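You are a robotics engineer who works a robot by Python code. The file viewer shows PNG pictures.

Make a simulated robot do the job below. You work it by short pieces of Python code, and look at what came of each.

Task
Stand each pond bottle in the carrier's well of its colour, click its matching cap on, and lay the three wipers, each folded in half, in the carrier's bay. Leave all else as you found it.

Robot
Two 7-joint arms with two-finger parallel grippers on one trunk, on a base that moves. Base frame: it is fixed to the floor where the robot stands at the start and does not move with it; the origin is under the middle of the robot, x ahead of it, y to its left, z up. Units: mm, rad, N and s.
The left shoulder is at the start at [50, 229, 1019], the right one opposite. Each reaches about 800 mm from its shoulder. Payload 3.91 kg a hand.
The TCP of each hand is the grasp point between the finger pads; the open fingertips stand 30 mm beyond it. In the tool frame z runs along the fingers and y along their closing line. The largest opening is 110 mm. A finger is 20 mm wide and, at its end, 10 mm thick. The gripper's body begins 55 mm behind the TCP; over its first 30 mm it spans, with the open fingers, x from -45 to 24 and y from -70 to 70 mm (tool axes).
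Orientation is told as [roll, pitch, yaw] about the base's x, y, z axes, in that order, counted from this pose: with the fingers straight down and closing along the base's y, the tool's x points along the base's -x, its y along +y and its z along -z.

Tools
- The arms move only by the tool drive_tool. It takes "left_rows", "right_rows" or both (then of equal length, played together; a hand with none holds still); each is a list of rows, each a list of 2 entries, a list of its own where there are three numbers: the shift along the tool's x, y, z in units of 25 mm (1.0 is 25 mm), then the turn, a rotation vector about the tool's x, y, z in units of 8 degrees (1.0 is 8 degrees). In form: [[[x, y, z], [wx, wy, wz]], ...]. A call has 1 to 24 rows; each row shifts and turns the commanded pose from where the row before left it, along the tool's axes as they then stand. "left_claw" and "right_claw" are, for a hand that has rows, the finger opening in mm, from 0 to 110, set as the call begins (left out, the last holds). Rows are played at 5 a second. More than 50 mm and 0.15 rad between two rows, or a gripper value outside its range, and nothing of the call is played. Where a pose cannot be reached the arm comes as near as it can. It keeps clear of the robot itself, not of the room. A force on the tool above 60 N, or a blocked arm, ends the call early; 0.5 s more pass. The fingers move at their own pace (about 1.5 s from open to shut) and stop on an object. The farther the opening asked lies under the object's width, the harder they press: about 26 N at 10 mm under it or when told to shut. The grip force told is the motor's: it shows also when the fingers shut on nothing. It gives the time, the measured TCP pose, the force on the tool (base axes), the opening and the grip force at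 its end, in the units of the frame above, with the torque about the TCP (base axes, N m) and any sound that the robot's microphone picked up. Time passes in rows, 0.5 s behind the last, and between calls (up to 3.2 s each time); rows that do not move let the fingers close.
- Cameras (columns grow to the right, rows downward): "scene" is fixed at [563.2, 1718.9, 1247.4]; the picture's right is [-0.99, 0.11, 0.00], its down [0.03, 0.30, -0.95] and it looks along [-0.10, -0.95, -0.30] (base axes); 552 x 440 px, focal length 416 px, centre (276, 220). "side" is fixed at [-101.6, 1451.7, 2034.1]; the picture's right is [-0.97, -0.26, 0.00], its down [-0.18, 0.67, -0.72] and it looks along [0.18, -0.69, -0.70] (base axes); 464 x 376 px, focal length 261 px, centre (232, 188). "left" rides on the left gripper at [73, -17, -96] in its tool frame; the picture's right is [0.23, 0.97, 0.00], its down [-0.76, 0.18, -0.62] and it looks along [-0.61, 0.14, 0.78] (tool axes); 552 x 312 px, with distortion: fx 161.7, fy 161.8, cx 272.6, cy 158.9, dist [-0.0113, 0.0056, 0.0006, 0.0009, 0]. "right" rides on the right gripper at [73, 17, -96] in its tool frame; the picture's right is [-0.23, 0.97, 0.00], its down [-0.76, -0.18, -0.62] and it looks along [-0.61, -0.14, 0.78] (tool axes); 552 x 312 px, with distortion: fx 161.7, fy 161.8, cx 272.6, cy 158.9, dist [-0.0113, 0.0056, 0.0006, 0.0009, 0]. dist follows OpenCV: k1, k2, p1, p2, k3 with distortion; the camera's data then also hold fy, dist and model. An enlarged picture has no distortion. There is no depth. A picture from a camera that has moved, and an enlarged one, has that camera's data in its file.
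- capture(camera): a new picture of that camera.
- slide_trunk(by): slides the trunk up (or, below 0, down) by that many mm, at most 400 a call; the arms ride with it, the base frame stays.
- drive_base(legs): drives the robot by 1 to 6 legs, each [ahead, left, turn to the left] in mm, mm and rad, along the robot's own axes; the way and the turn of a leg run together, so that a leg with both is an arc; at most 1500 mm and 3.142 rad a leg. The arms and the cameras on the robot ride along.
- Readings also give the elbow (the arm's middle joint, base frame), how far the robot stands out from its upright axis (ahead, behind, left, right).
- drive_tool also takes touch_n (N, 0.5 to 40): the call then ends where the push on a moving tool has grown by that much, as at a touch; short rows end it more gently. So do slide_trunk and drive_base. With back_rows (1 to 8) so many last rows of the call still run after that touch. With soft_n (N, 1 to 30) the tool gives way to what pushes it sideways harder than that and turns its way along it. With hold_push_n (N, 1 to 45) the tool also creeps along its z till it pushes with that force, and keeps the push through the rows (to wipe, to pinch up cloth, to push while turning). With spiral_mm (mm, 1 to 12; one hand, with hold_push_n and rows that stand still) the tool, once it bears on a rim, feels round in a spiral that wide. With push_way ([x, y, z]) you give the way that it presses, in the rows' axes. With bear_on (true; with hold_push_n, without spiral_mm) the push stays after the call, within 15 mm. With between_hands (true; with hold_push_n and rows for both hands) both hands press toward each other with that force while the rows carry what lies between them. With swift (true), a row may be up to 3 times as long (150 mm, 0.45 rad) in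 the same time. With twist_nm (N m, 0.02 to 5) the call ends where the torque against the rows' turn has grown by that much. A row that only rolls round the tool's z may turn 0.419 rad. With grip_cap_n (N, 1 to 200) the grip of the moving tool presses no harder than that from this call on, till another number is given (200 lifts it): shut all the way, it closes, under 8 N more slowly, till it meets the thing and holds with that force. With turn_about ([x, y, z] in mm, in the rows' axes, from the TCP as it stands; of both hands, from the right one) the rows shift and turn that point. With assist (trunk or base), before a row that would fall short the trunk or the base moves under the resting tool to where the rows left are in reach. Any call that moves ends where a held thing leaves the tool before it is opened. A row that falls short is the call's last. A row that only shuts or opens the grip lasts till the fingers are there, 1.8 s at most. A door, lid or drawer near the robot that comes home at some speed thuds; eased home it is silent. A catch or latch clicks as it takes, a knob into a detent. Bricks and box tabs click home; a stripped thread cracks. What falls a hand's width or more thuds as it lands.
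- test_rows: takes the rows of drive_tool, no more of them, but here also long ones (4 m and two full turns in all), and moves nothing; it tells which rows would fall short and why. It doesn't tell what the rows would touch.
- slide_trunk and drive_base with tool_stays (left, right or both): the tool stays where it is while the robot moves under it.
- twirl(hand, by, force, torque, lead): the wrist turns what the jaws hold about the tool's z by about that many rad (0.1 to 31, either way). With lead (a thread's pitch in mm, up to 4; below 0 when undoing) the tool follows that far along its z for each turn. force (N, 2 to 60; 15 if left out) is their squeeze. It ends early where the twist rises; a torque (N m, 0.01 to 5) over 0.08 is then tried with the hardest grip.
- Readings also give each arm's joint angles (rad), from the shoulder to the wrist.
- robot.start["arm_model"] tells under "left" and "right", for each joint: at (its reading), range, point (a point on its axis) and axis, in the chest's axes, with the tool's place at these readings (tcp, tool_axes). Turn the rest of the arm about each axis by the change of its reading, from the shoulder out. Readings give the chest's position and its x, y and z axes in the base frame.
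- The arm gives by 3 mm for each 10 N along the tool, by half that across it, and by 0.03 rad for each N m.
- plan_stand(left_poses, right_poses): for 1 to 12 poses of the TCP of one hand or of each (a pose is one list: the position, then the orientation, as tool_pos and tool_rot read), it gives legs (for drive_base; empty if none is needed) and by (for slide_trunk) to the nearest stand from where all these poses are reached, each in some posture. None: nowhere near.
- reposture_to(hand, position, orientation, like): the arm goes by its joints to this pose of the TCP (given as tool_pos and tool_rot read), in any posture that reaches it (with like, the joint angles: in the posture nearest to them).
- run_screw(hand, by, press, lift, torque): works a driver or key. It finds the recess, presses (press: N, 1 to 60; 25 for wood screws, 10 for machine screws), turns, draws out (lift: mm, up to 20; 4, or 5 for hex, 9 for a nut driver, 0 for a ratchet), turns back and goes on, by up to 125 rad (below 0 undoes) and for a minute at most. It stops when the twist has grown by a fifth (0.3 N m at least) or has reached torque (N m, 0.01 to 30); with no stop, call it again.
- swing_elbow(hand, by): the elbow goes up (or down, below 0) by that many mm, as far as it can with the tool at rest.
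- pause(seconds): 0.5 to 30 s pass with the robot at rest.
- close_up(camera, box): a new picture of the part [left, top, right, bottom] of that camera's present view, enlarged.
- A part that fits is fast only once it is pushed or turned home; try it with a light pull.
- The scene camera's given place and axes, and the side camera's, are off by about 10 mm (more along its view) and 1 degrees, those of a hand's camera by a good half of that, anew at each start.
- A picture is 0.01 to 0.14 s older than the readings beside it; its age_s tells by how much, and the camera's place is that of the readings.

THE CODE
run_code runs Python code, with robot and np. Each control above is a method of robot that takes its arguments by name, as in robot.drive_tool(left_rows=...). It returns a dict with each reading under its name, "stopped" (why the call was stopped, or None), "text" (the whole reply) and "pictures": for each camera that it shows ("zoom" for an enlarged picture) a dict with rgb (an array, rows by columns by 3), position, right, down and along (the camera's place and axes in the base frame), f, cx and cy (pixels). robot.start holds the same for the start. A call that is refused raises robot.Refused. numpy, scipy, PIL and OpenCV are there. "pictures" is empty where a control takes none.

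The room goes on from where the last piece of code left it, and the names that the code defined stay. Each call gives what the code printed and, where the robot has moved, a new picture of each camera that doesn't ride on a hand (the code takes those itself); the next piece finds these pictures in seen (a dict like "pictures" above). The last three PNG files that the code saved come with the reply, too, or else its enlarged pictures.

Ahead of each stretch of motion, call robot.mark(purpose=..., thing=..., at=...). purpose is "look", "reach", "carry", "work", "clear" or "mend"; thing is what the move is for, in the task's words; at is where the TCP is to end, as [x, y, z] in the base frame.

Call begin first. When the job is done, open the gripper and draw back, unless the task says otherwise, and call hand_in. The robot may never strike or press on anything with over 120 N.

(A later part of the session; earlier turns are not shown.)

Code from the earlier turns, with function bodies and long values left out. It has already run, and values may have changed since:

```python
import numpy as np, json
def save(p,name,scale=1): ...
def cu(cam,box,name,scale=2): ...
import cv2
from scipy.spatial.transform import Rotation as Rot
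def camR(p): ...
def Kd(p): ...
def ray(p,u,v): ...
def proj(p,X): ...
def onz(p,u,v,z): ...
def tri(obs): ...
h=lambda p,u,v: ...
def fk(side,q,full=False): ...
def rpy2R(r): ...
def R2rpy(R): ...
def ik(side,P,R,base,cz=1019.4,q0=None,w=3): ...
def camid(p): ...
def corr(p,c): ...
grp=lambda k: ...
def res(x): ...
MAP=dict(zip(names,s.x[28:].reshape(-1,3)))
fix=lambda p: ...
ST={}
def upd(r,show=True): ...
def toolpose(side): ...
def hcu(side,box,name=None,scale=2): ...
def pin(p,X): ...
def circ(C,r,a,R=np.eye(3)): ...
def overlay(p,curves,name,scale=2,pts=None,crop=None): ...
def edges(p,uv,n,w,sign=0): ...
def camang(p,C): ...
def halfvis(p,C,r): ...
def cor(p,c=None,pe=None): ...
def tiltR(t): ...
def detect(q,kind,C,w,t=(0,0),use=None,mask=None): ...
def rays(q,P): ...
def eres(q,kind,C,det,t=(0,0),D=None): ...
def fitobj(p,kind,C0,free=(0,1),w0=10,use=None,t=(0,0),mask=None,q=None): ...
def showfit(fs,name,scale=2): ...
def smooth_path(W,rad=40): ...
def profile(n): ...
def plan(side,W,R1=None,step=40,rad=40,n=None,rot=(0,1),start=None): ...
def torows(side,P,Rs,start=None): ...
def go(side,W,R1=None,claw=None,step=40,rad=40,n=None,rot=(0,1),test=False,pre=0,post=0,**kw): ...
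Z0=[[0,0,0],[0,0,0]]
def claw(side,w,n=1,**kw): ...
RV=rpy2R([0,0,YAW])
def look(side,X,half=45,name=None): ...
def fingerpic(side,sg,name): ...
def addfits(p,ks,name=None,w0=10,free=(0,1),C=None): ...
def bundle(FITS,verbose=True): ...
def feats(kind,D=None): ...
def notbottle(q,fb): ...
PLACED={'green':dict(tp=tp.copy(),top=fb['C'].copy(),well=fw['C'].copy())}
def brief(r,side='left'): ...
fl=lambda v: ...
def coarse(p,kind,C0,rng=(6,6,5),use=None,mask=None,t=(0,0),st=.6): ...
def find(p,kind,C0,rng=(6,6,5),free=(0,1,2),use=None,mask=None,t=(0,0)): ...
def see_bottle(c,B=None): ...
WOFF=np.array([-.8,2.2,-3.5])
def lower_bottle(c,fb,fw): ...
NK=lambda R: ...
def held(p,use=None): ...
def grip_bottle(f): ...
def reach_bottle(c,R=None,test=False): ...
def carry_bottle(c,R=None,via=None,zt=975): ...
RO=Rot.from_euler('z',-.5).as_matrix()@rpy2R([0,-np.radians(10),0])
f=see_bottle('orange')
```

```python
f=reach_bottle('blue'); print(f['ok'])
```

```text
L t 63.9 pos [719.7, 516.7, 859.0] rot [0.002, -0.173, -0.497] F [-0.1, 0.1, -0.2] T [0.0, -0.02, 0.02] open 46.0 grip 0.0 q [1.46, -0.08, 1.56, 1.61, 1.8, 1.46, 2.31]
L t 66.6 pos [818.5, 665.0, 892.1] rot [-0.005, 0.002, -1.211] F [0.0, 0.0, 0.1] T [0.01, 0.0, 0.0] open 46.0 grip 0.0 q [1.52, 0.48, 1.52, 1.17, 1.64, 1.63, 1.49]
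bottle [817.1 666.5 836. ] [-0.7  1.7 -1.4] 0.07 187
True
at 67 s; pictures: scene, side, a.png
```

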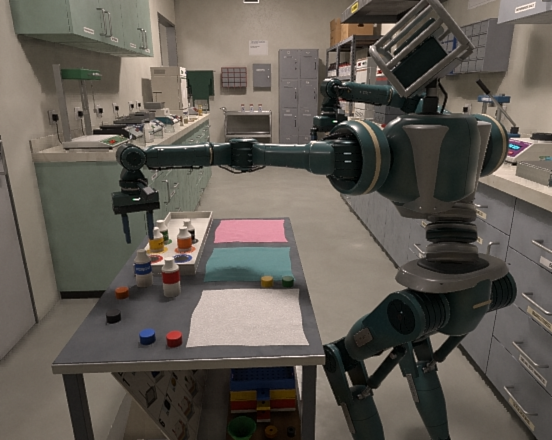

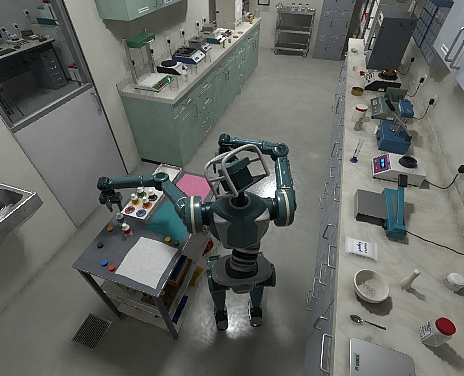

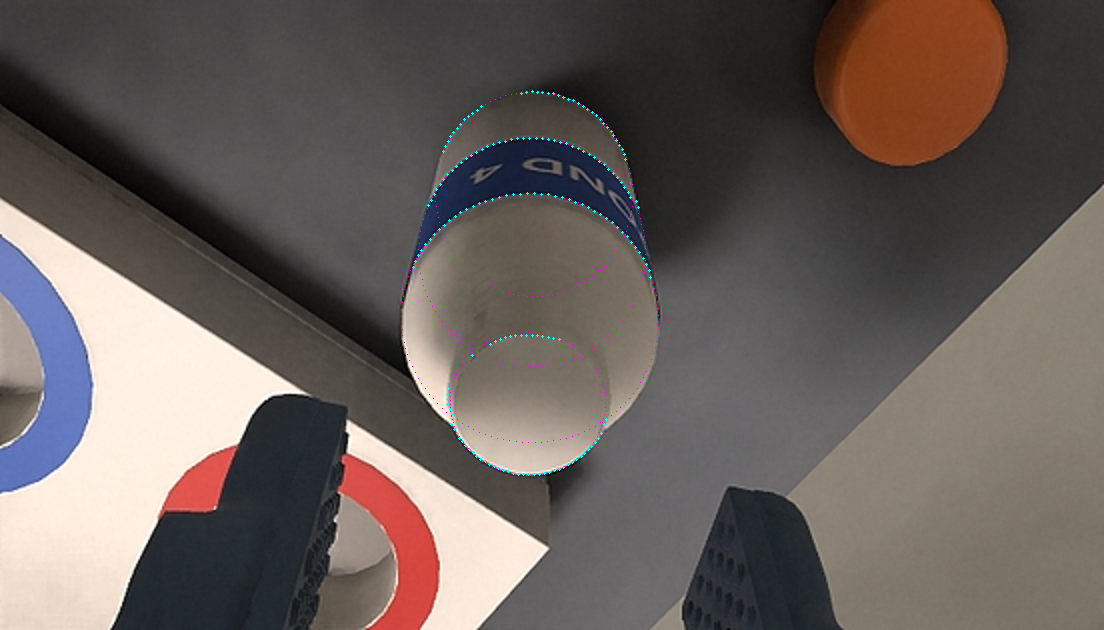

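```python
f=see_bottle('blue'); WOFF=np.array([-1.3,2.6,-3.3])
if f['ok'] and grip_bottle(f):
    fb,fw,ok=carry_bottle('blue',zt=925); print(ok)
    if ok and lower_bottle('blue',fb,fw):
        f=reach_bottle('red'); print(f['ok'])
```

```text
bottle [817.1 666.5 836. ] [-0.7  1.7 -1.4] 0.069 187
L t 67.6 pos [817.4, 666.2, 853.4] rot [-0.004, 0.002, -1.209] F [0.1, -0.1, -0.1] T [0.02, 0.01, 0.0] open 46.0 grip 0.1 q [1.45, 0.48, 1.59, 1.16, 1.68, 1.56, 1.49]
L t 69.1 pos [817.4, 666.3, 853.9] rot [-0.004, 0.002, -1.209] F [0.1, -0.1, 0.0] T [0.02, 0.0, -0.01] open 22.0 grip 14.9 q [1.45, 0.48, 1.59, 1.16, 1.68, 1.56, 1.49]
L t 70.9 pos [727.4, 584.5, 904.5] rot [0.0, 0.0, -1.209] F [0.0, 0.2, -0.1] T [-0.02, 0.0, 0.0] open 22.0 grip 15.7 q [1.51, 0.09, 1.48, 1.56, 1.63, 1.67, 1.49]
held [ 0.9 -0.3 18.7] tilt [ 0.2 -0.1] foot [727.  585.6 787.8] 0.068 212
well [726.5 584.4 772.3] [-2.   2.6 -2.5] 0.038 57
True
corr [ -0.5  -1.2 -15.5]
L t 73.7 pos [726.7, 582.8, 861.3] rot [0.0, 0.0, -1.211] F [0.1, -0.1, 0.4] T [0.01, 0.0, 0.0] open 22.0 grip 15.3 q [1.45, 0.09, 1.55, 1.55, 1.7, 1.6, 1.5]
  !! ["stopped in row 9 (left hand): the force on the tool changed by as much as was asked; the commanded pose now lies on the row's line, as far along as the tool got"]
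held [ 0.2 -0.  19.4] tilt [0.6 0.4] foot [726.  584.1 743.9] 0.102 173
depth 26.5 well [726.9 584.9 772.3]
L t 74.4 pos [726.7, 582.8, 861.3] rot [0.0, 0.0, -1.211] F [0.1, -0.1, 0.1] T [0.02, 0.02, 0.0] open 46.2 grip 0.1 q [1.45, 0.09, 1.55, 1.55, 1.7, 1.6, 1.5]
L t 76.5 pos [736.4, 729.3, 892.7] rot [0.0, -0.003, -1.202] F [0.0, 0.1, 0.2] T [-0.01, 0.0, 0.0] open 46.2 grip 0.1 q [1.5, 0.36, 1.53, 1.66, 1.63, 1.64, 1.13]
bottle [736.  731.2 836.8] [-1.3  1.9 -0.6] 0.069 202
True
at 76 s; pictures: scene, side, b.png, c.png, a.png
```

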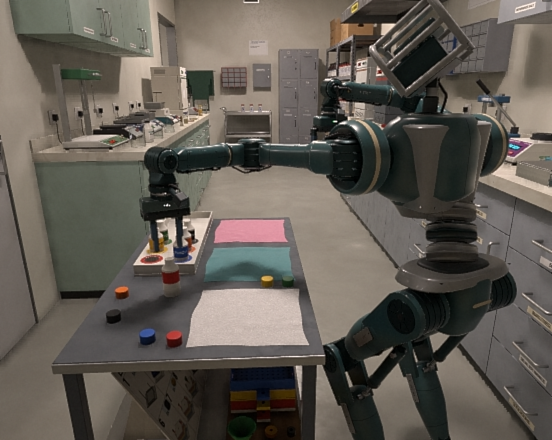

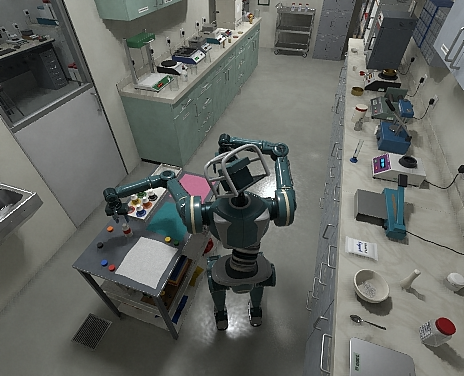

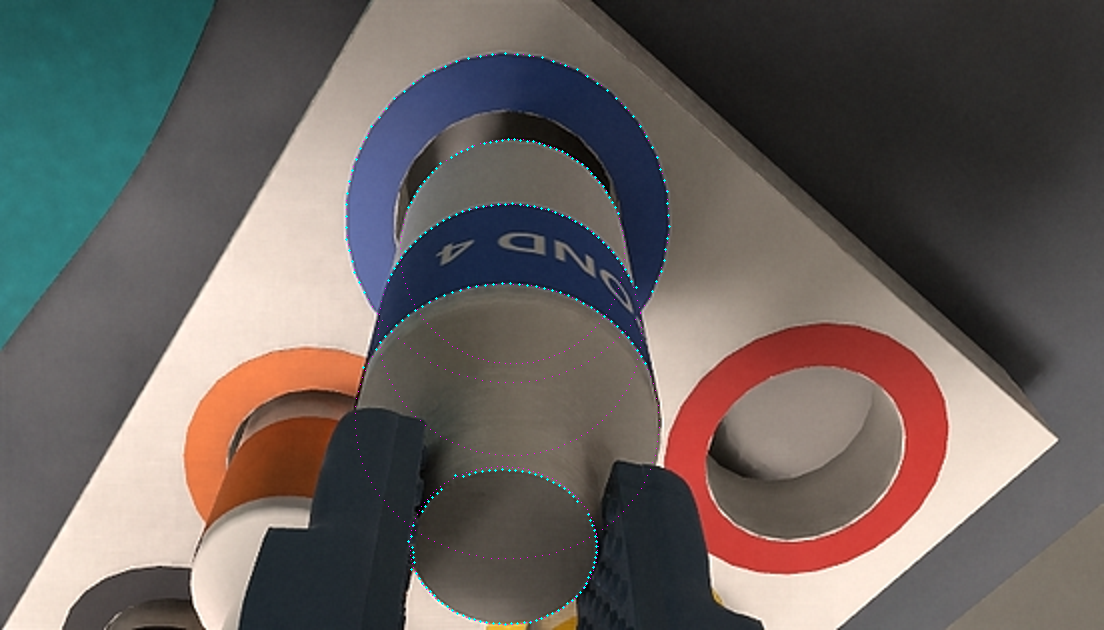

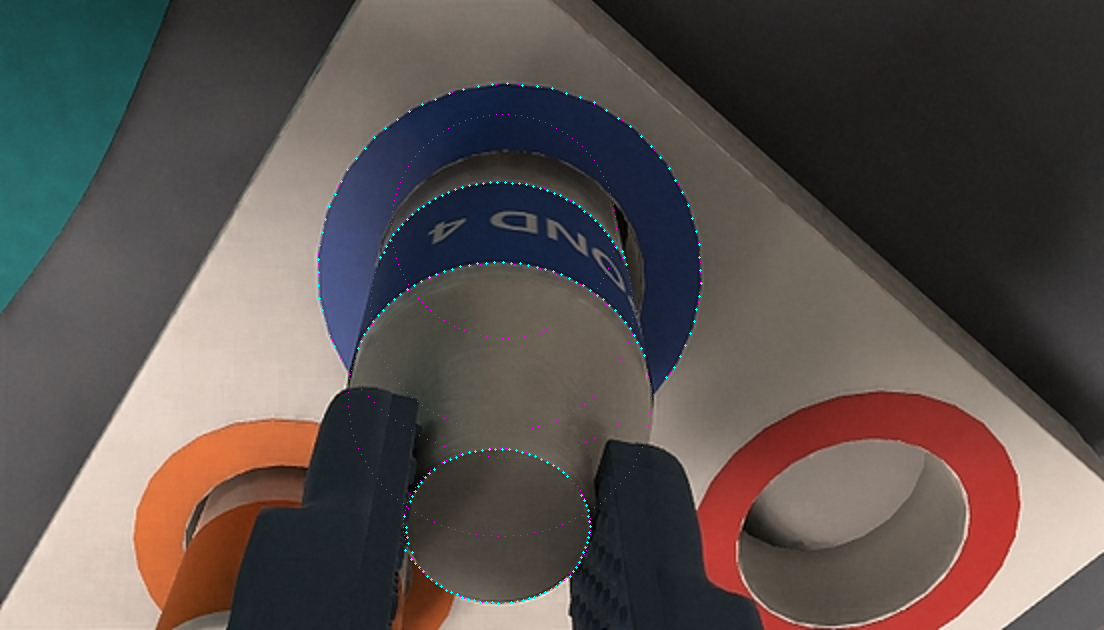

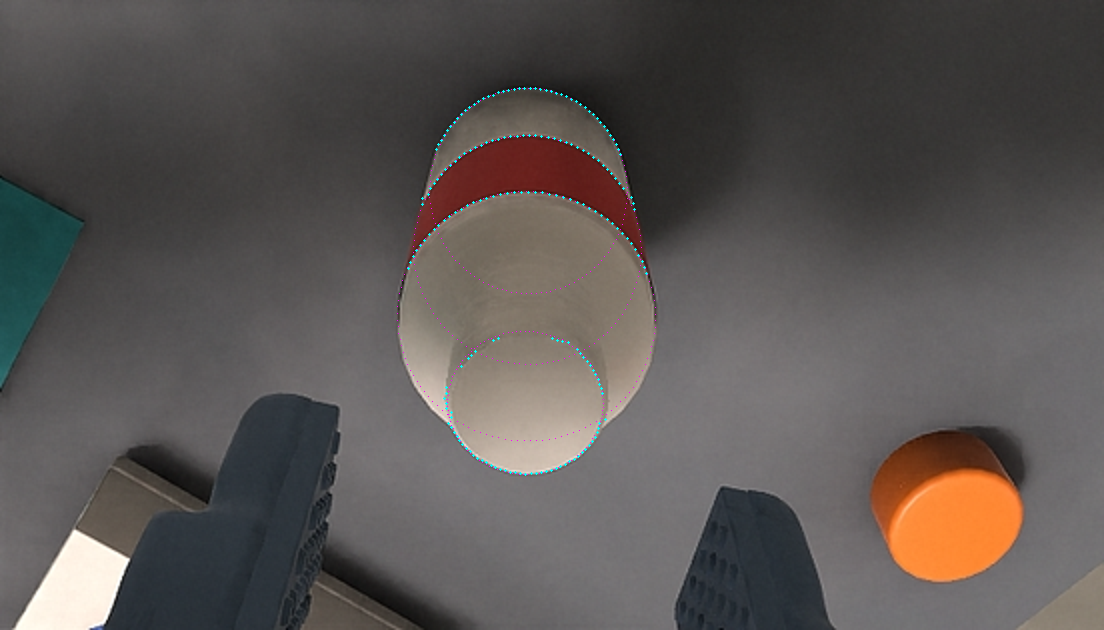

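```python
f=see_bottle('red')
if f['ok'] and grip_bottle(f):
    fb,fw,ok=carry_bottle('red',zt=925); print(ok)
    if ok: print(lower_bottle('red',fb,fw))
def check_caps(cs):
    p=robot.close_up(camera='scene',box=[90,255,310,355])['pictures']['zoom']; fs=[]
    for c in cs:
        g=find(p,'C',MAP['C_'+c],rng=(8,8,0),free=(0,1)); fs.append(g); print(c,g['C'],g['C']-MAP['C_'+c],round(g['rms'],2),g['n'])
    showfit(fs,'a.png'); return fs
fs=check_caps(['orange','black','blue','red','yellow','green'])
```

```text
bottle [736.  731.2 836.8] [-1.3  1.9 -0.6] 0.067 202
L t 77.5 pos [736.0, 731.2, 853.7] rot [0.0, -0.002, -1.202] F [0.2, 0.0, 0.2] T [0.0, 0.01, 0.0] open 46.2 grip 0.1 q [1.45, 0.36, 1.62, 1.65, 1.69, 1.57, 1.13]
L t 79.4 pos [736.1, 731.0, 854.7] rot [0.002, -0.002, -1.202] F [0.0, 0.2, 0.2] T [-0.02, 0.0, 0.0] open 22.2 grip 15.5 q [1.45, 0.36, 1.62, 1.65, 1.69, 1.57, 1.13]
L t 81.4 pos [810.7, 578.7, 904.5] rot [0.002, 0.0, -1.202] F [0.0, 0.0, -0.1] T [0.0, -0.01, 0.0] open 22.2 grip 15.1 q [1.55, 0.36, 1.5, 1.09, 1.63, 1.63, 1.7]
held [ 0.2  0.1 18.8] tilt [0.2 0.1] foot [810.6 579.3 787.7] 0.07 204
well [811.3 578.7 772. ] [-0.9  1.8 -2.8] 0.047 58
True
corr [  0.7  -0.7 -15.7]
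L t 84.1 pos [811.2, 578.6, 861.0] rot [0.002, -0.002, -1.202] F [0.3, -0.1, 0.6] T [0.0, 0.0, 0.0] open 22.2 grip 15.2 q [1.48, 0.36, 1.56, 1.08, 1.67, 1.56, 1.7]
  !! ["stopped in row 8 (left hand): the force on the tool changed by as much as was asked; the commanded pose now lies on the row's line, as far along as the tool got"]
held [-0.4  0.1 19.2] tilt [0.6 0.4] foot [810.8 579.2 743.8] 0.083 174
depth 26.7 well [811.1 579.3 772.2]
True
orange [862.8 726.9 758.3] [ 2.2 -1.7  0. ] 0.13 95
black [854.5 842.4 758.3] [ 0.9 -1.8  0. ] 0.09 95
blue [761.8 935.6 758.3] [0. 0. 0.] 0.1 95
red [704.6 950.9 758.3] [ 0.  -0.2  0. ] 0.1 95
yellow [490.6 706.9 758.3] [ 0.2 -0.2  0. ] 0.1 84
green [435.3 714.  758.3] [-1.5  1.9  0. ] 0.15 95
at 84 s; pictures: scene, side, b.png, c.png, a.png
```

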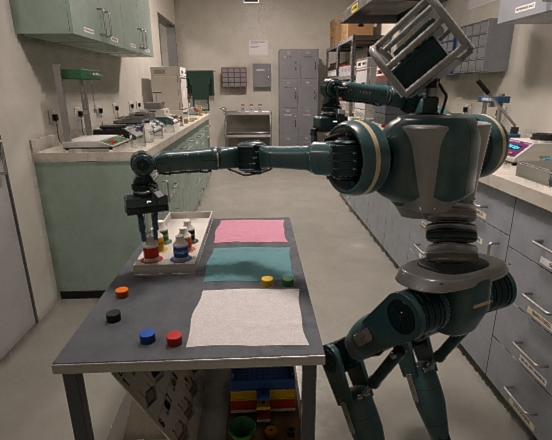

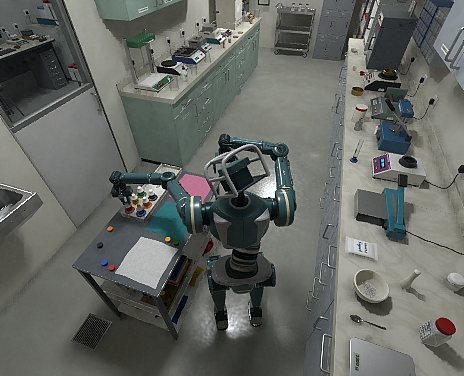

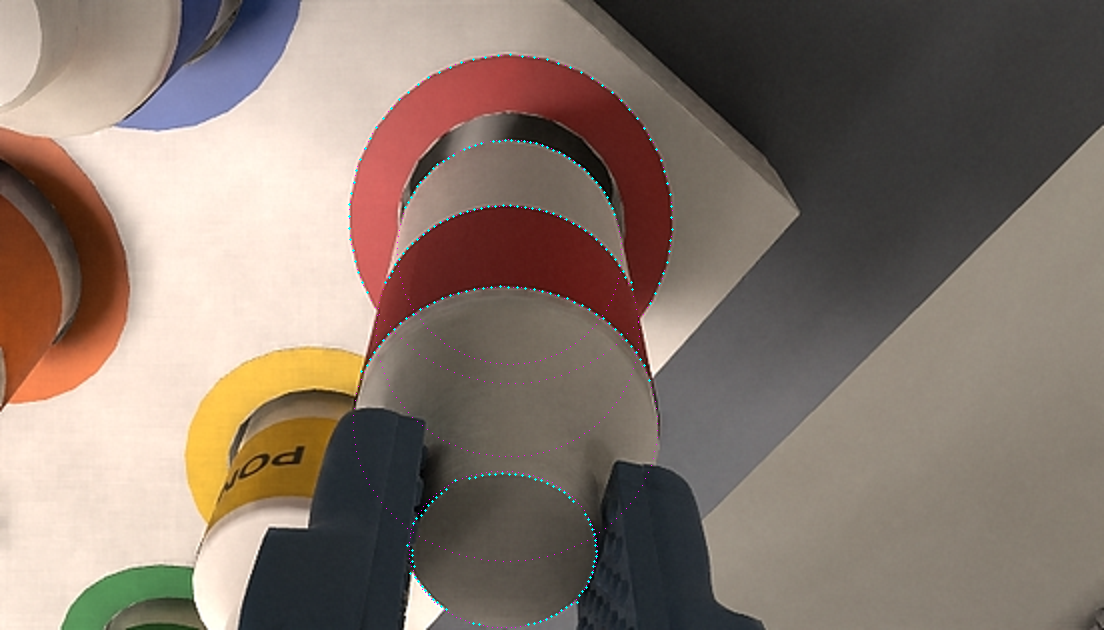

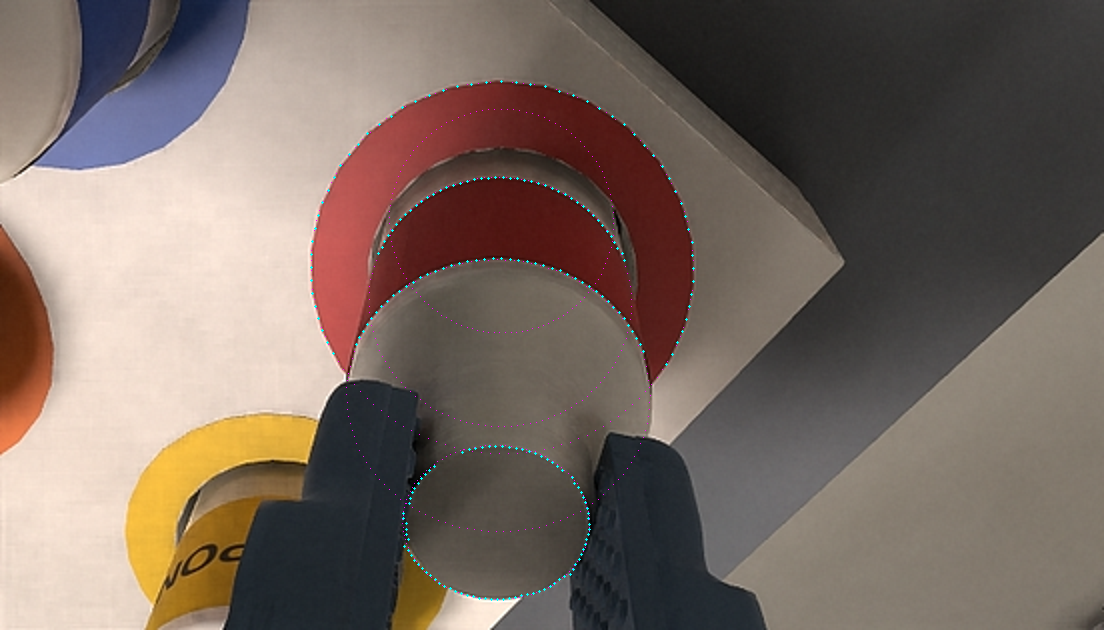

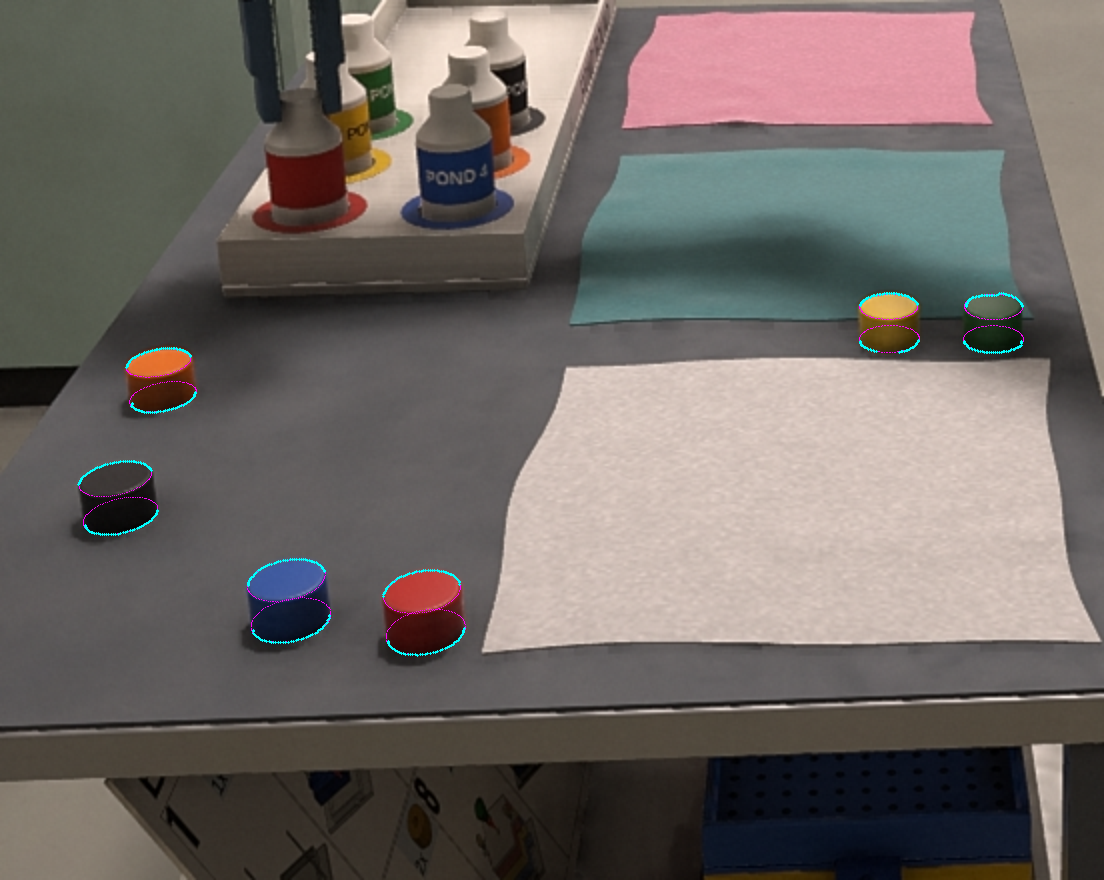

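```python
for g,c in zip(fs,['orange','black','blue','red','yellow','green']): MAP['C_'+c]=g['C']
GZ=14.5
def see_cap(c):
    C=MAP['C_'+c]; p=look('left',[C,C-[0,0,19]],32)
    f=find(p,'C',C,rng=(7,7,4)); print('cap',f['C'],f['C']-C,round(f['rms'],3),f['n']); showfit([f],'a.png')
    f['ok']=f['rms']<.13 and f['n']>55 and abs(f['C'][2]-758)<5
    return f
def reach_cap(c,R=None,w=50,what='pond bottle in its well',test=False,zt=915,via=None):
    R=RV if R is None else R
    tp,tR=toolpose('left'); T=MAP['C_'+c]+[0,0,GZ]; u=tp[:2]-T[:2]; u/=np.linalg.norm(u)
    path=[[tp[0],tp[1],zt]]+(via or [])+[[T[0]+u[0]*15,T[1]+u[1]*15,zt-15],T+[0,0,35]]
    if test: go('left',path+[T],R,rad=35,rot=(.15,.85),test=True); return
    robot.mark(purpose='clear',thing=what,at=fl([tp[0],tp[1],tp[2]+45]))
    claw('left',w)
    robot.mark(purpose='reach',thing=c+' cap',at=fl(T))
    go('left',path,R,rad=[30]+[50]*(len(path)-2),rot=(.15,.9))
    return see_cap(c)
reach_cap('orange',test=True)
f=reach_cap('orange'); print(f['ok'])
```

```text
every row is in reach
L t 84.9 pos [811.2, 578.6, 861.0] rot [0.002, -0.002, -1.202] F [-0.1, 0.0, 0.0] T [0.01, -0.02, 0.0] open 50.2 grip 0.1 q [1.48, 0.36, 1.56, 1.08, 1.67, 1.56, 1.7]
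L t 87.1 pos [863.3, 727.6, 807.7] rot [-0.002, -0.003, -1.211] F [0.1, 0.1, 0.1] T [-0.01, 0.01, 0.0] open 50.2 grip 0.0 q [1.36, 0.76, 1.73, 0.82, 1.68, 1.46, 1.54]
cap [862.3 730.4 756.9] [-0.5  3.5 -1.5] 0.038 95
True
at 87 s; pictures: scene, side, a.png
```

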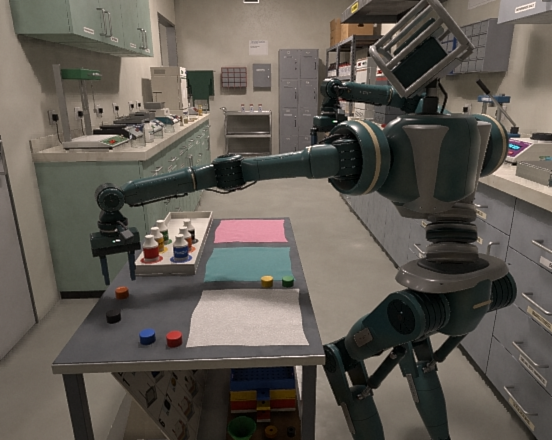

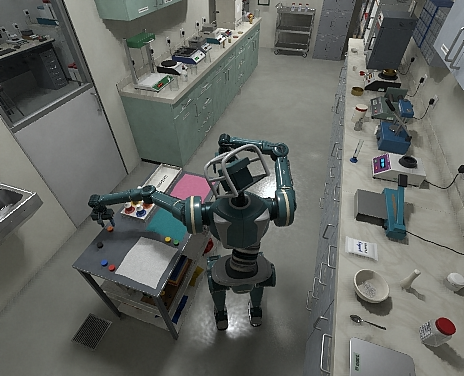

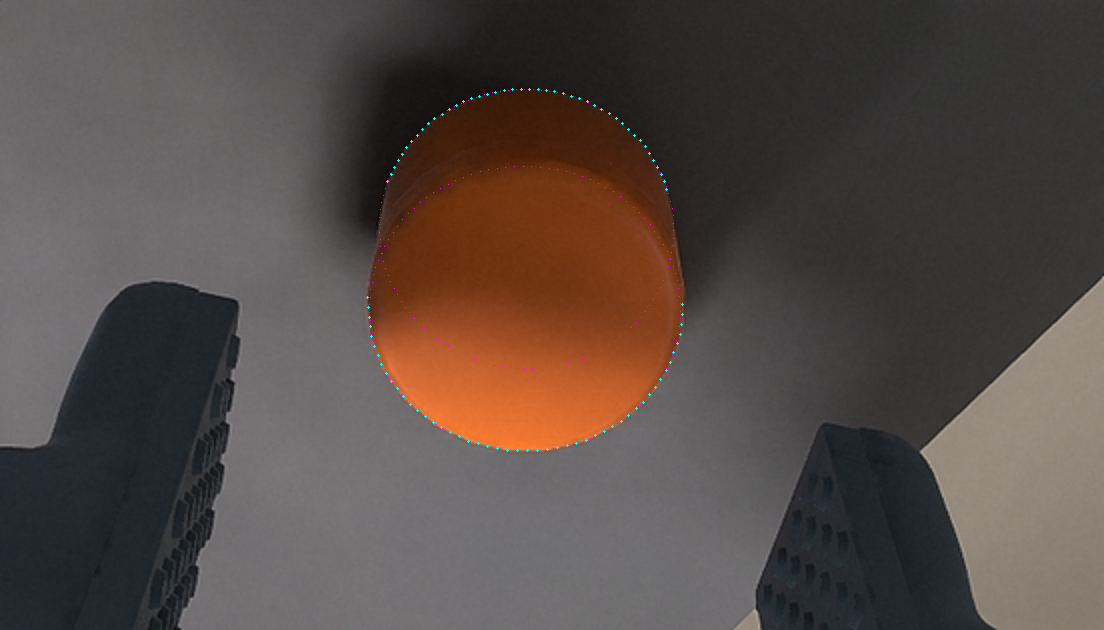

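```python
def grip_cap(f):
    tp,R=toolpose('left'); T=f['C']+[0,0,GZ]
    go('left',[T+[0,0,20],T],None,rad=12,step=18)
    r=claw('left',0,grip_cap_n=200)
    return 27<r['left_opening']<33
def nothand(q,tp,tR,w,cap=None):
    Hs=[]
    for sg in(1,-1):
        X=np.array([[x,sg*y,z] for x in(-11,11) for y in (w-1.5,w+12) for z in(31,-40)]+[[x,sg*(w+18),z] for x in(-11,11) for z in(8,-40)])
        Hs.append(cv2.convexHull(pin(q,tp+X@tR.T).astype(np.float32)))
    if cap is not None:
        a=np.linspace(0,2*np.pi,40); Hs.append(cv2.convexHull(np.vstack([pin(q,circ(cap+[0,0,dz],17,a)) for dz in(0,-20)]).astype(np.float32)))
    return lambda P:np.array([all(cv2.pointPolygonTest(H,(float(u),float(v)),False)<0 for H in Hs) for u,v in P],bool)
def heldcap(p,rng=(3,2,3),C=None):
    tp,tR=p['tp'],p['tR']; q=cor(p); m=nothand(q,tp,tR,16)
    f=find(p,'C',tp+tR@[0,0,GZ] if C is None else C,rng=rng,mask=m)
    print('heldcap',f['C'],'tool',(f['C']-tp)@tR,round(f['rms'],3),f['n']); return f
def see_neck(c,guess=None):
    tp,tR=toolpose('left'); N=np.r_[PLACED[c]['well'][:2],PLACED[c]['well'][2]+70] if guess is None else guess
    p=look('left',[tp+tR@[-18,0,14],N-[0,0,70]+tR[:,0]*33],45)
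    fc=heldcap(p); m=nothand(cor(p),tp,tR,16,fc['C'])
    fb=find(p,'B',N,rng=(5,5,3),use=['top','b1','b2'],mask=m); m2=notbottle(cor(p),fb)
    fw=find(p,'W',fb['C']-[0,0,70],rng=(3,3,3),mask=lambda P:m(P)&m2(P))
    print('neck',fb['C'],round(fb['rms'],3),fb['n'],'well',fw['C'],round(fw['rms'],3),fw['n']); showfit([fc,fb,fw],'b.png')
    return fc,fb,fw
def carry_cap(c,R=None,via=None,zt=912):
    R=RV if R is None else R
    N=PLACED[c]['well']+[0,0,70]; tp,tR=toolpose('left'); u=tp[:2]-N[:2]; u/=np.linalg.norm(u); T=N+[0,0,GZ+19.5+18]
    path=(via or [[tp[0]-u[0]*10,tp[1]-u[1]*10,zt]])+[[T[0]+u[0]*20,T[1]+u[1]*20,zt],T]
    robot.mark(purpose='carry',thing=c+' cap',at=fl(N+[0,0,GZ+3]))
    go('left',path,R,rad=60,rot=(.2,.8))
    return see_neck(c)
f=see_cap('orange')
if f['ok'] and grip_cap(f):
    fc,fb,fw=carry_cap('orange')
```

```text
cap [862.3 730.4 756.9] [-0.5  3.5 -1.5] 0.036 95
L t 88.1 pos [862.4, 730.0, 772.0] rot [-0.002, -0.002, -1.211] F [-0.1, 0.0, 0.3] T [0.01, -0.01, 0.0] open 50.2 grip 0.0 q [1.27, 0.78, 1.81, 0.76, 1.7, 1.4, 1.56]
L t 88.8 pos [862.3, 730.2, 771.7] rot [-0.002, -0.002, -1.211] F [0.1, -0.2, 0.1] T [0.03, 0.0, 0.0] open 30.6 grip 25.9 q [1.27, 0.78, 1.81, 0.76, 1.7, 1.4, 1.56]
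L t 91.7 pos [722.6, 515.2, 892.6] rot [0.0, 0.003, -1.206] F [-0.1, 0.0, 0.1] T [0.01, -0.02, 0.0] open 30.6 grip 25.8 q [1.53, 0.01, 1.51, 1.43, 1.62, 1.62, 1.7]
heldcap [722.6 515.4 877.9] tool [ 0.2  0.1 14.7] 0.047 72
neck [722.6 515.2 845. ] 0.038 90 well [722.4 514.8 771.8] 0.041 58
at 92 s; pictures: scene, side, a.png, b.png
```

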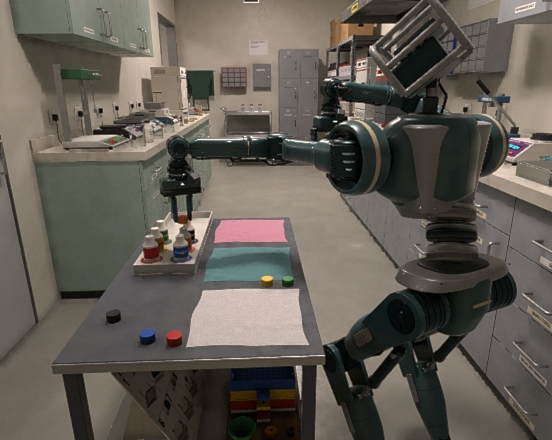

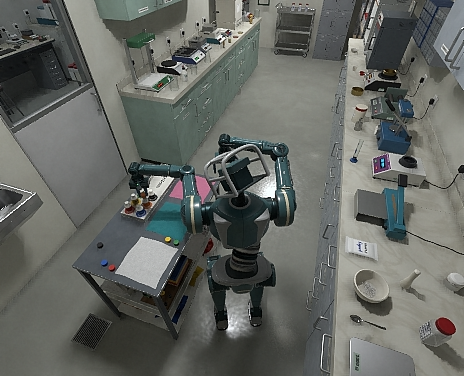

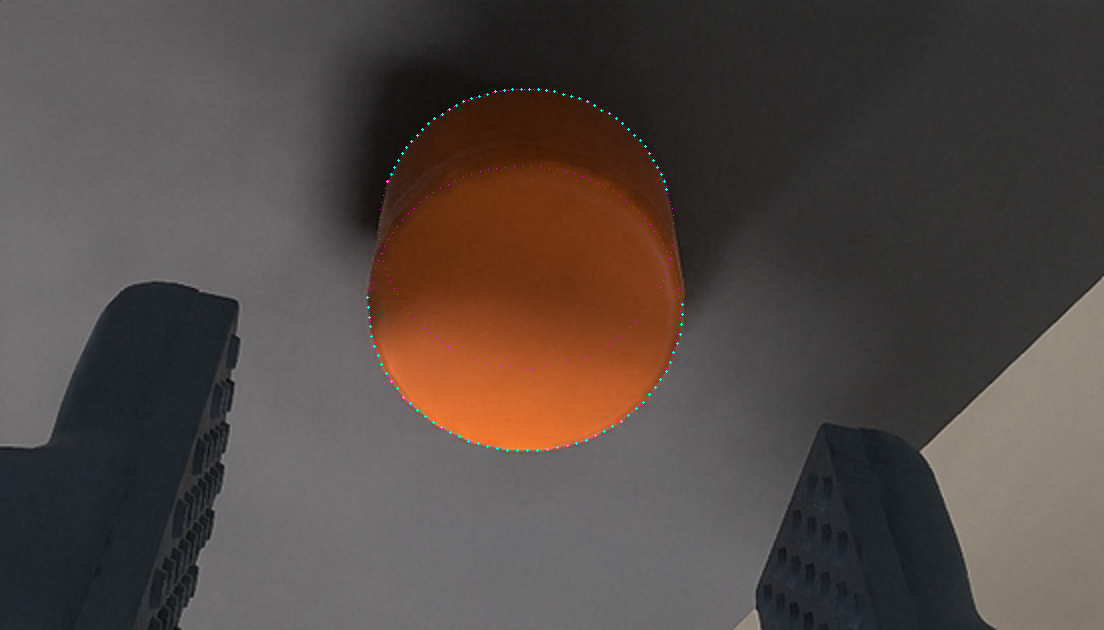

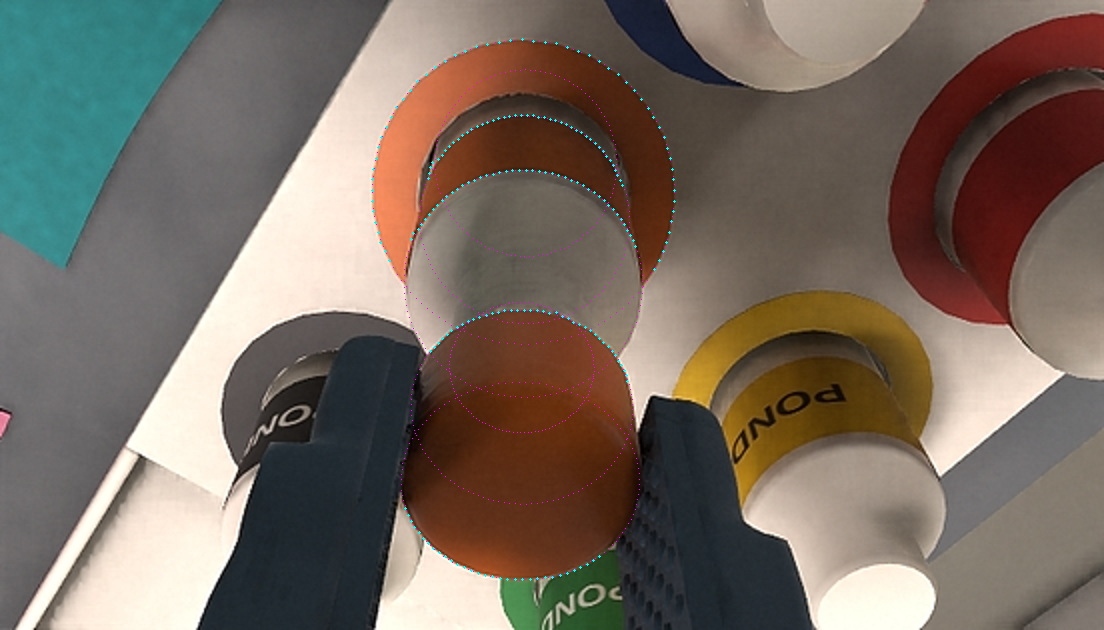

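```python
tp,tR=toolpose('left'); N=(fb['C'][:2]+fw['C'][:2])/2; d=N-fc['C'][:2]; print(d)
robot.mark(purpose='work',thing='orange cap',at=fl([tp[0]+d[0],tp[1]+d[1],860]))
r=go('left',[[tp[0]+d[0],tp[1]+d[1],tp[2]-8],[tp[0]+d[0],tp[1]+d[1],855]],None,rad=3,step=5,touch_n=4)
fc,fb,fw=see_neck('orange')
s9=cu('scene',[135,200,215,265],'c.png')
```

```text
[-0.1 -0.4]
L t 93.9 pos [722.6, 514.6, 864.5] rot [0.002, 0.002, -1.206] F [0.1, 0.0, 0.8] T [-0.04, -0.03, 0.0] open 30.6 grip 25.5 q [1.48, 0.01, 1.55, 1.43, 1.66, 1.58, 1.7]
  !! ["stopped in row 9 (left hand): the force on the tool changed by as much as was asked; the commanded pose now lies on the row's line, as far along as the tool got"]
heldcap [722.6 514.9 849.7] tool [ 0.2  0.1 14.8] 0.039 73
neck [722.6 515.6 844.1] 0.024 90 well [722.6 515.3 771.7] 0.046 58
c.png {'position': [563.2, 1718.9, 1247.4], 'right': [-0.9942, 0.1072, 0.0], 'down': [0.0321, 0.298, -0.954], 'along': [-0.1023, -0.9485, -0.2997], 'f': 2818.8, 'cx': 959.7, 'cy': 135.4, 'age_s': 0.088} (440, 552, 3)
at 94 s; pictures: scene, side, b.png, c.png
```

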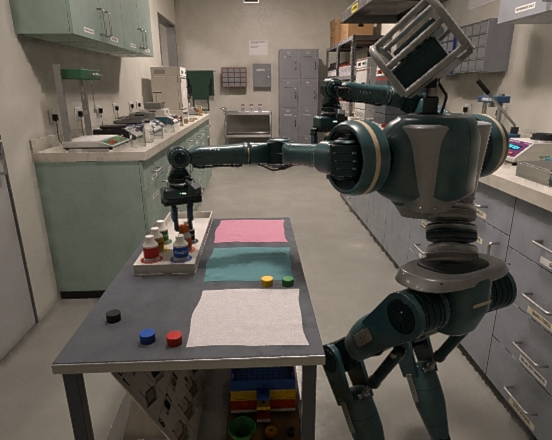

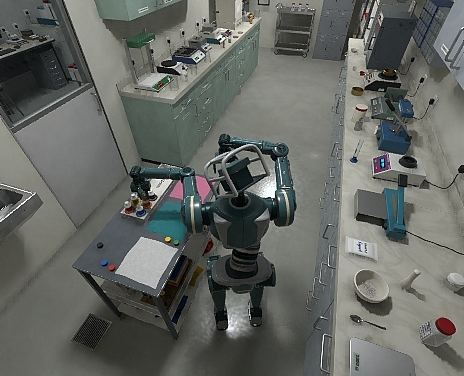

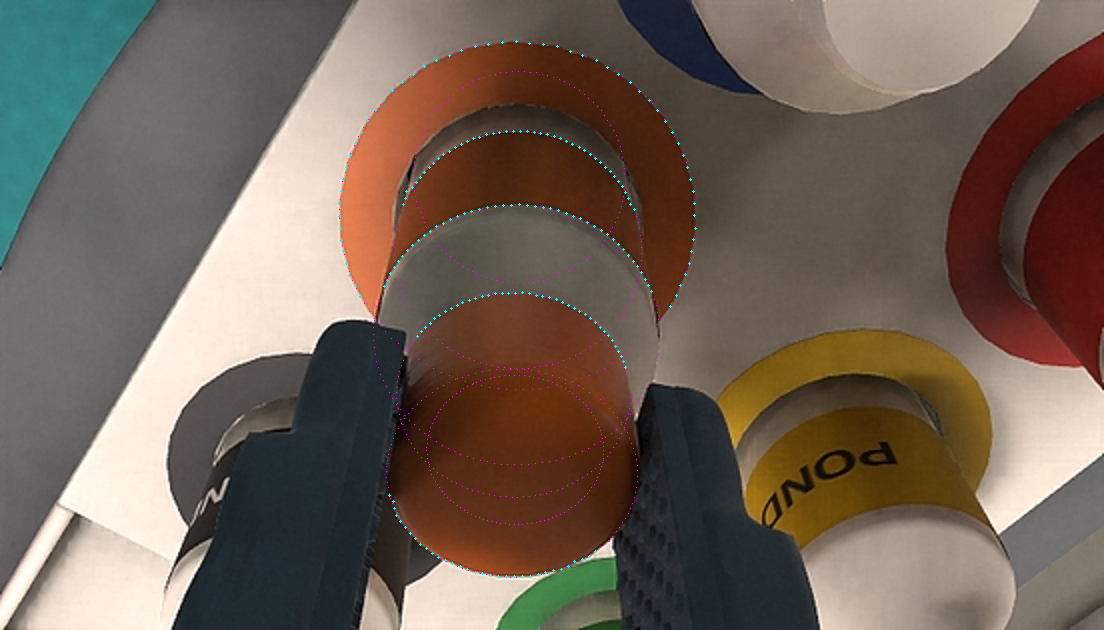

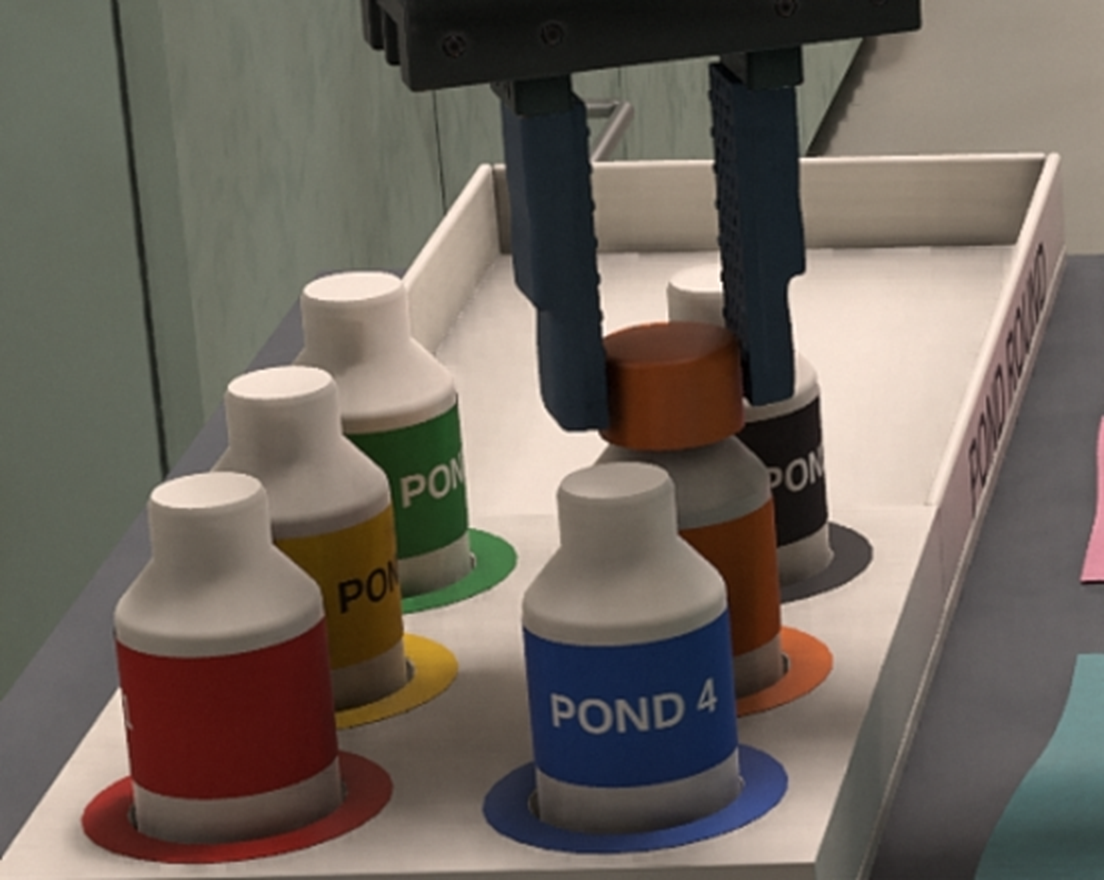

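```python
r=upd(robot.drive_tool(left_rows=[Z0]*6,hold_push_n=28),False); brief(r)
fc,fb,fw=see_neck('orange')
```

```text
L t 95.2 pos [723.1, 514.8, 863.1] rot [0.009, -0.004, -1.204] F [-0.9, -0.1, 27.5] T [0.0, 0.1, 0.0] open 30.6 grip 25.9 q [1.48, 0.02, 1.56, 1.42, 1.66, 1.57, 1.71]
  !! ['heard: snap']
heldcap [723.5 514.7 848. ] tool [-0.1  0.2 15.1] 0.039 73
neck [722.8 515.7 844.4] 0.041 90 well [722.7 515.2 771.5] 0.04 57
at 95 s; pictures: scene, side, b.png
```

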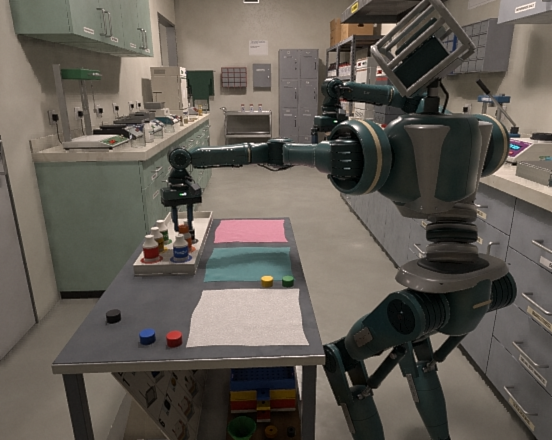

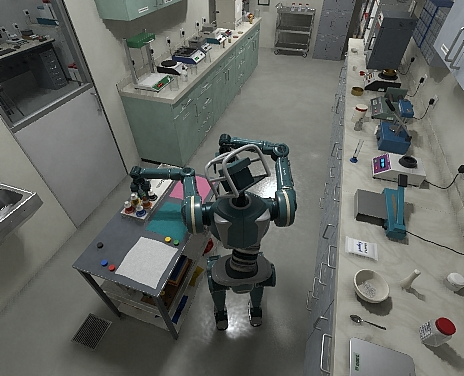

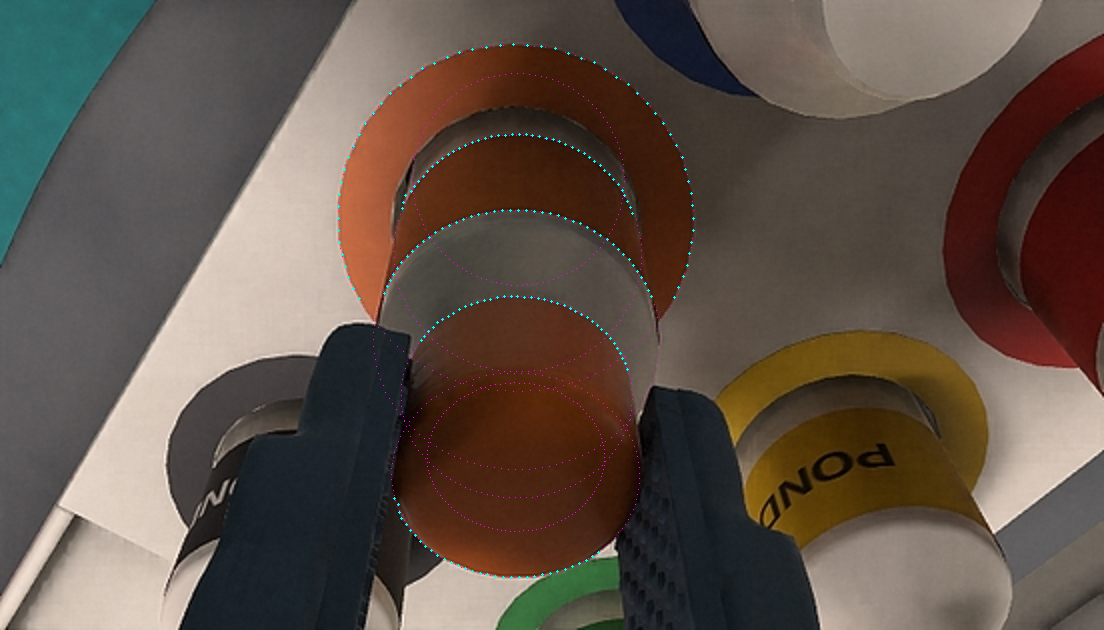

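```python
z0=fb['C'][2]; tp,tR=toolpose('left')
r=go('left',[tp+[0,0,6]],None,n=2)
fc,fb,fw=see_neck('orange',guess=fb['C']+[0,0,ST['left_tool_pos'][2]-tp[2]]); print('bottle rose',fb['C'][2]-z0,'cap-neck',fc['C']-fb['C'])
```

```text
L t 95.9 pos [722.9, 515.1, 863.2] rot [0.005, -0.003, -1.206] F [0.3, -1.2, 16.5] T [-0.11, 0.03, 0.0] open 30.6 grip 26.2 q [1.48, 0.01, 1.56, 1.43, 1.66, 1.57, 1.7]
heldcap [723.1 514.9 848.1] tool [-0.2  0.  15.1] 0.029 72
neck [722.6 515.5 843.5] 0.023 89 well [722.6 515.2 771.5] 0.039 58
bottle rose -0.8738474149118929 cap-neck [ 0.4 -0.7  4.6]
at 96 s; pictures: scene, side, b.png
```

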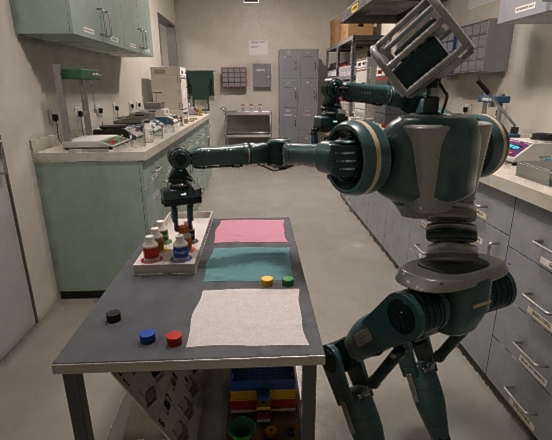

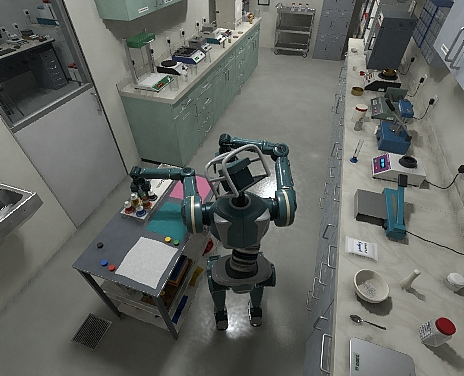

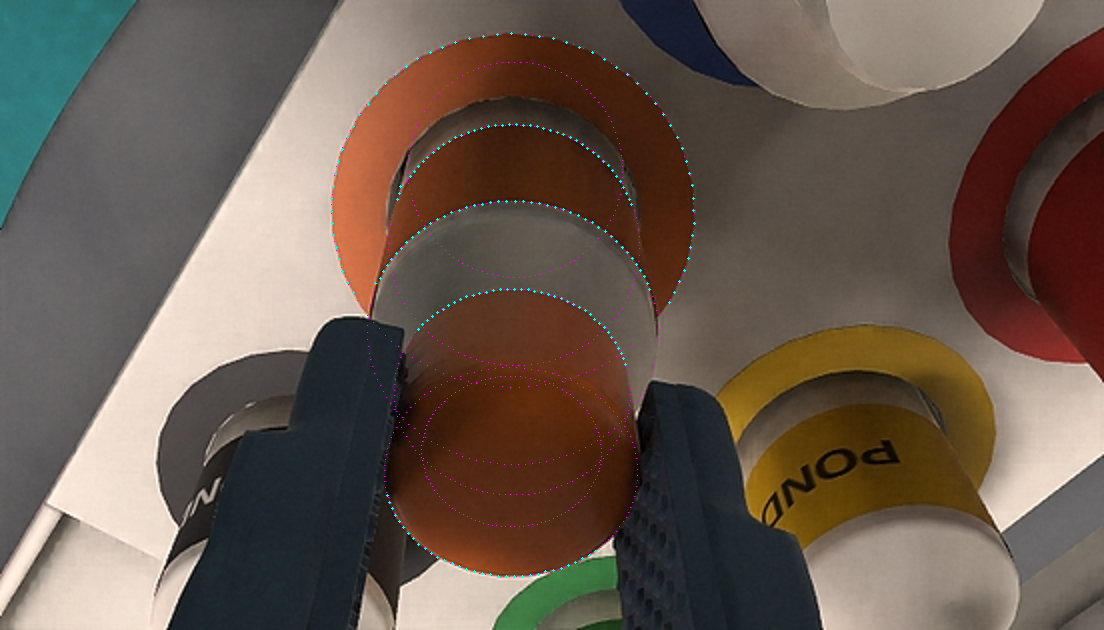

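```python
tp,tR=toolpose('left')
r=go('left',[tp+[0,0,13]],None,n=3)
fc,fb,fw=see_neck('orange',guess=fb['C']+[0,0,ST['left_tool_pos'][2]-tp[2]]); print('bottle rose',fb['C'][2]-z0,'cap-neck',fc['C']-fb['C'])
```

```text
L t 96.8 pos [722.5, 515.0, 866.2] rot [0.0, 0.004, -1.206] F [-0.1, 0.1, -0.2] T [-0.01, -0.02, 0.0] open 30.6 grip 25.9 q [1.49, 0.01, 1.55, 1.43, 1.65, 1.58, 1.7]
heldcap [722.5 515.3 851.5] tool [ 0.2  0.1 14.7] 0.035 72
neck [721.4 516.8 849.4] 0.082 90 well [722.6 515.  772.1] 0.052 56
bottle rose 5.0058549248855115 cap-neck [ 1.1 -1.5  2.2]
at 97 s; pictures: scene, side, b.png
```

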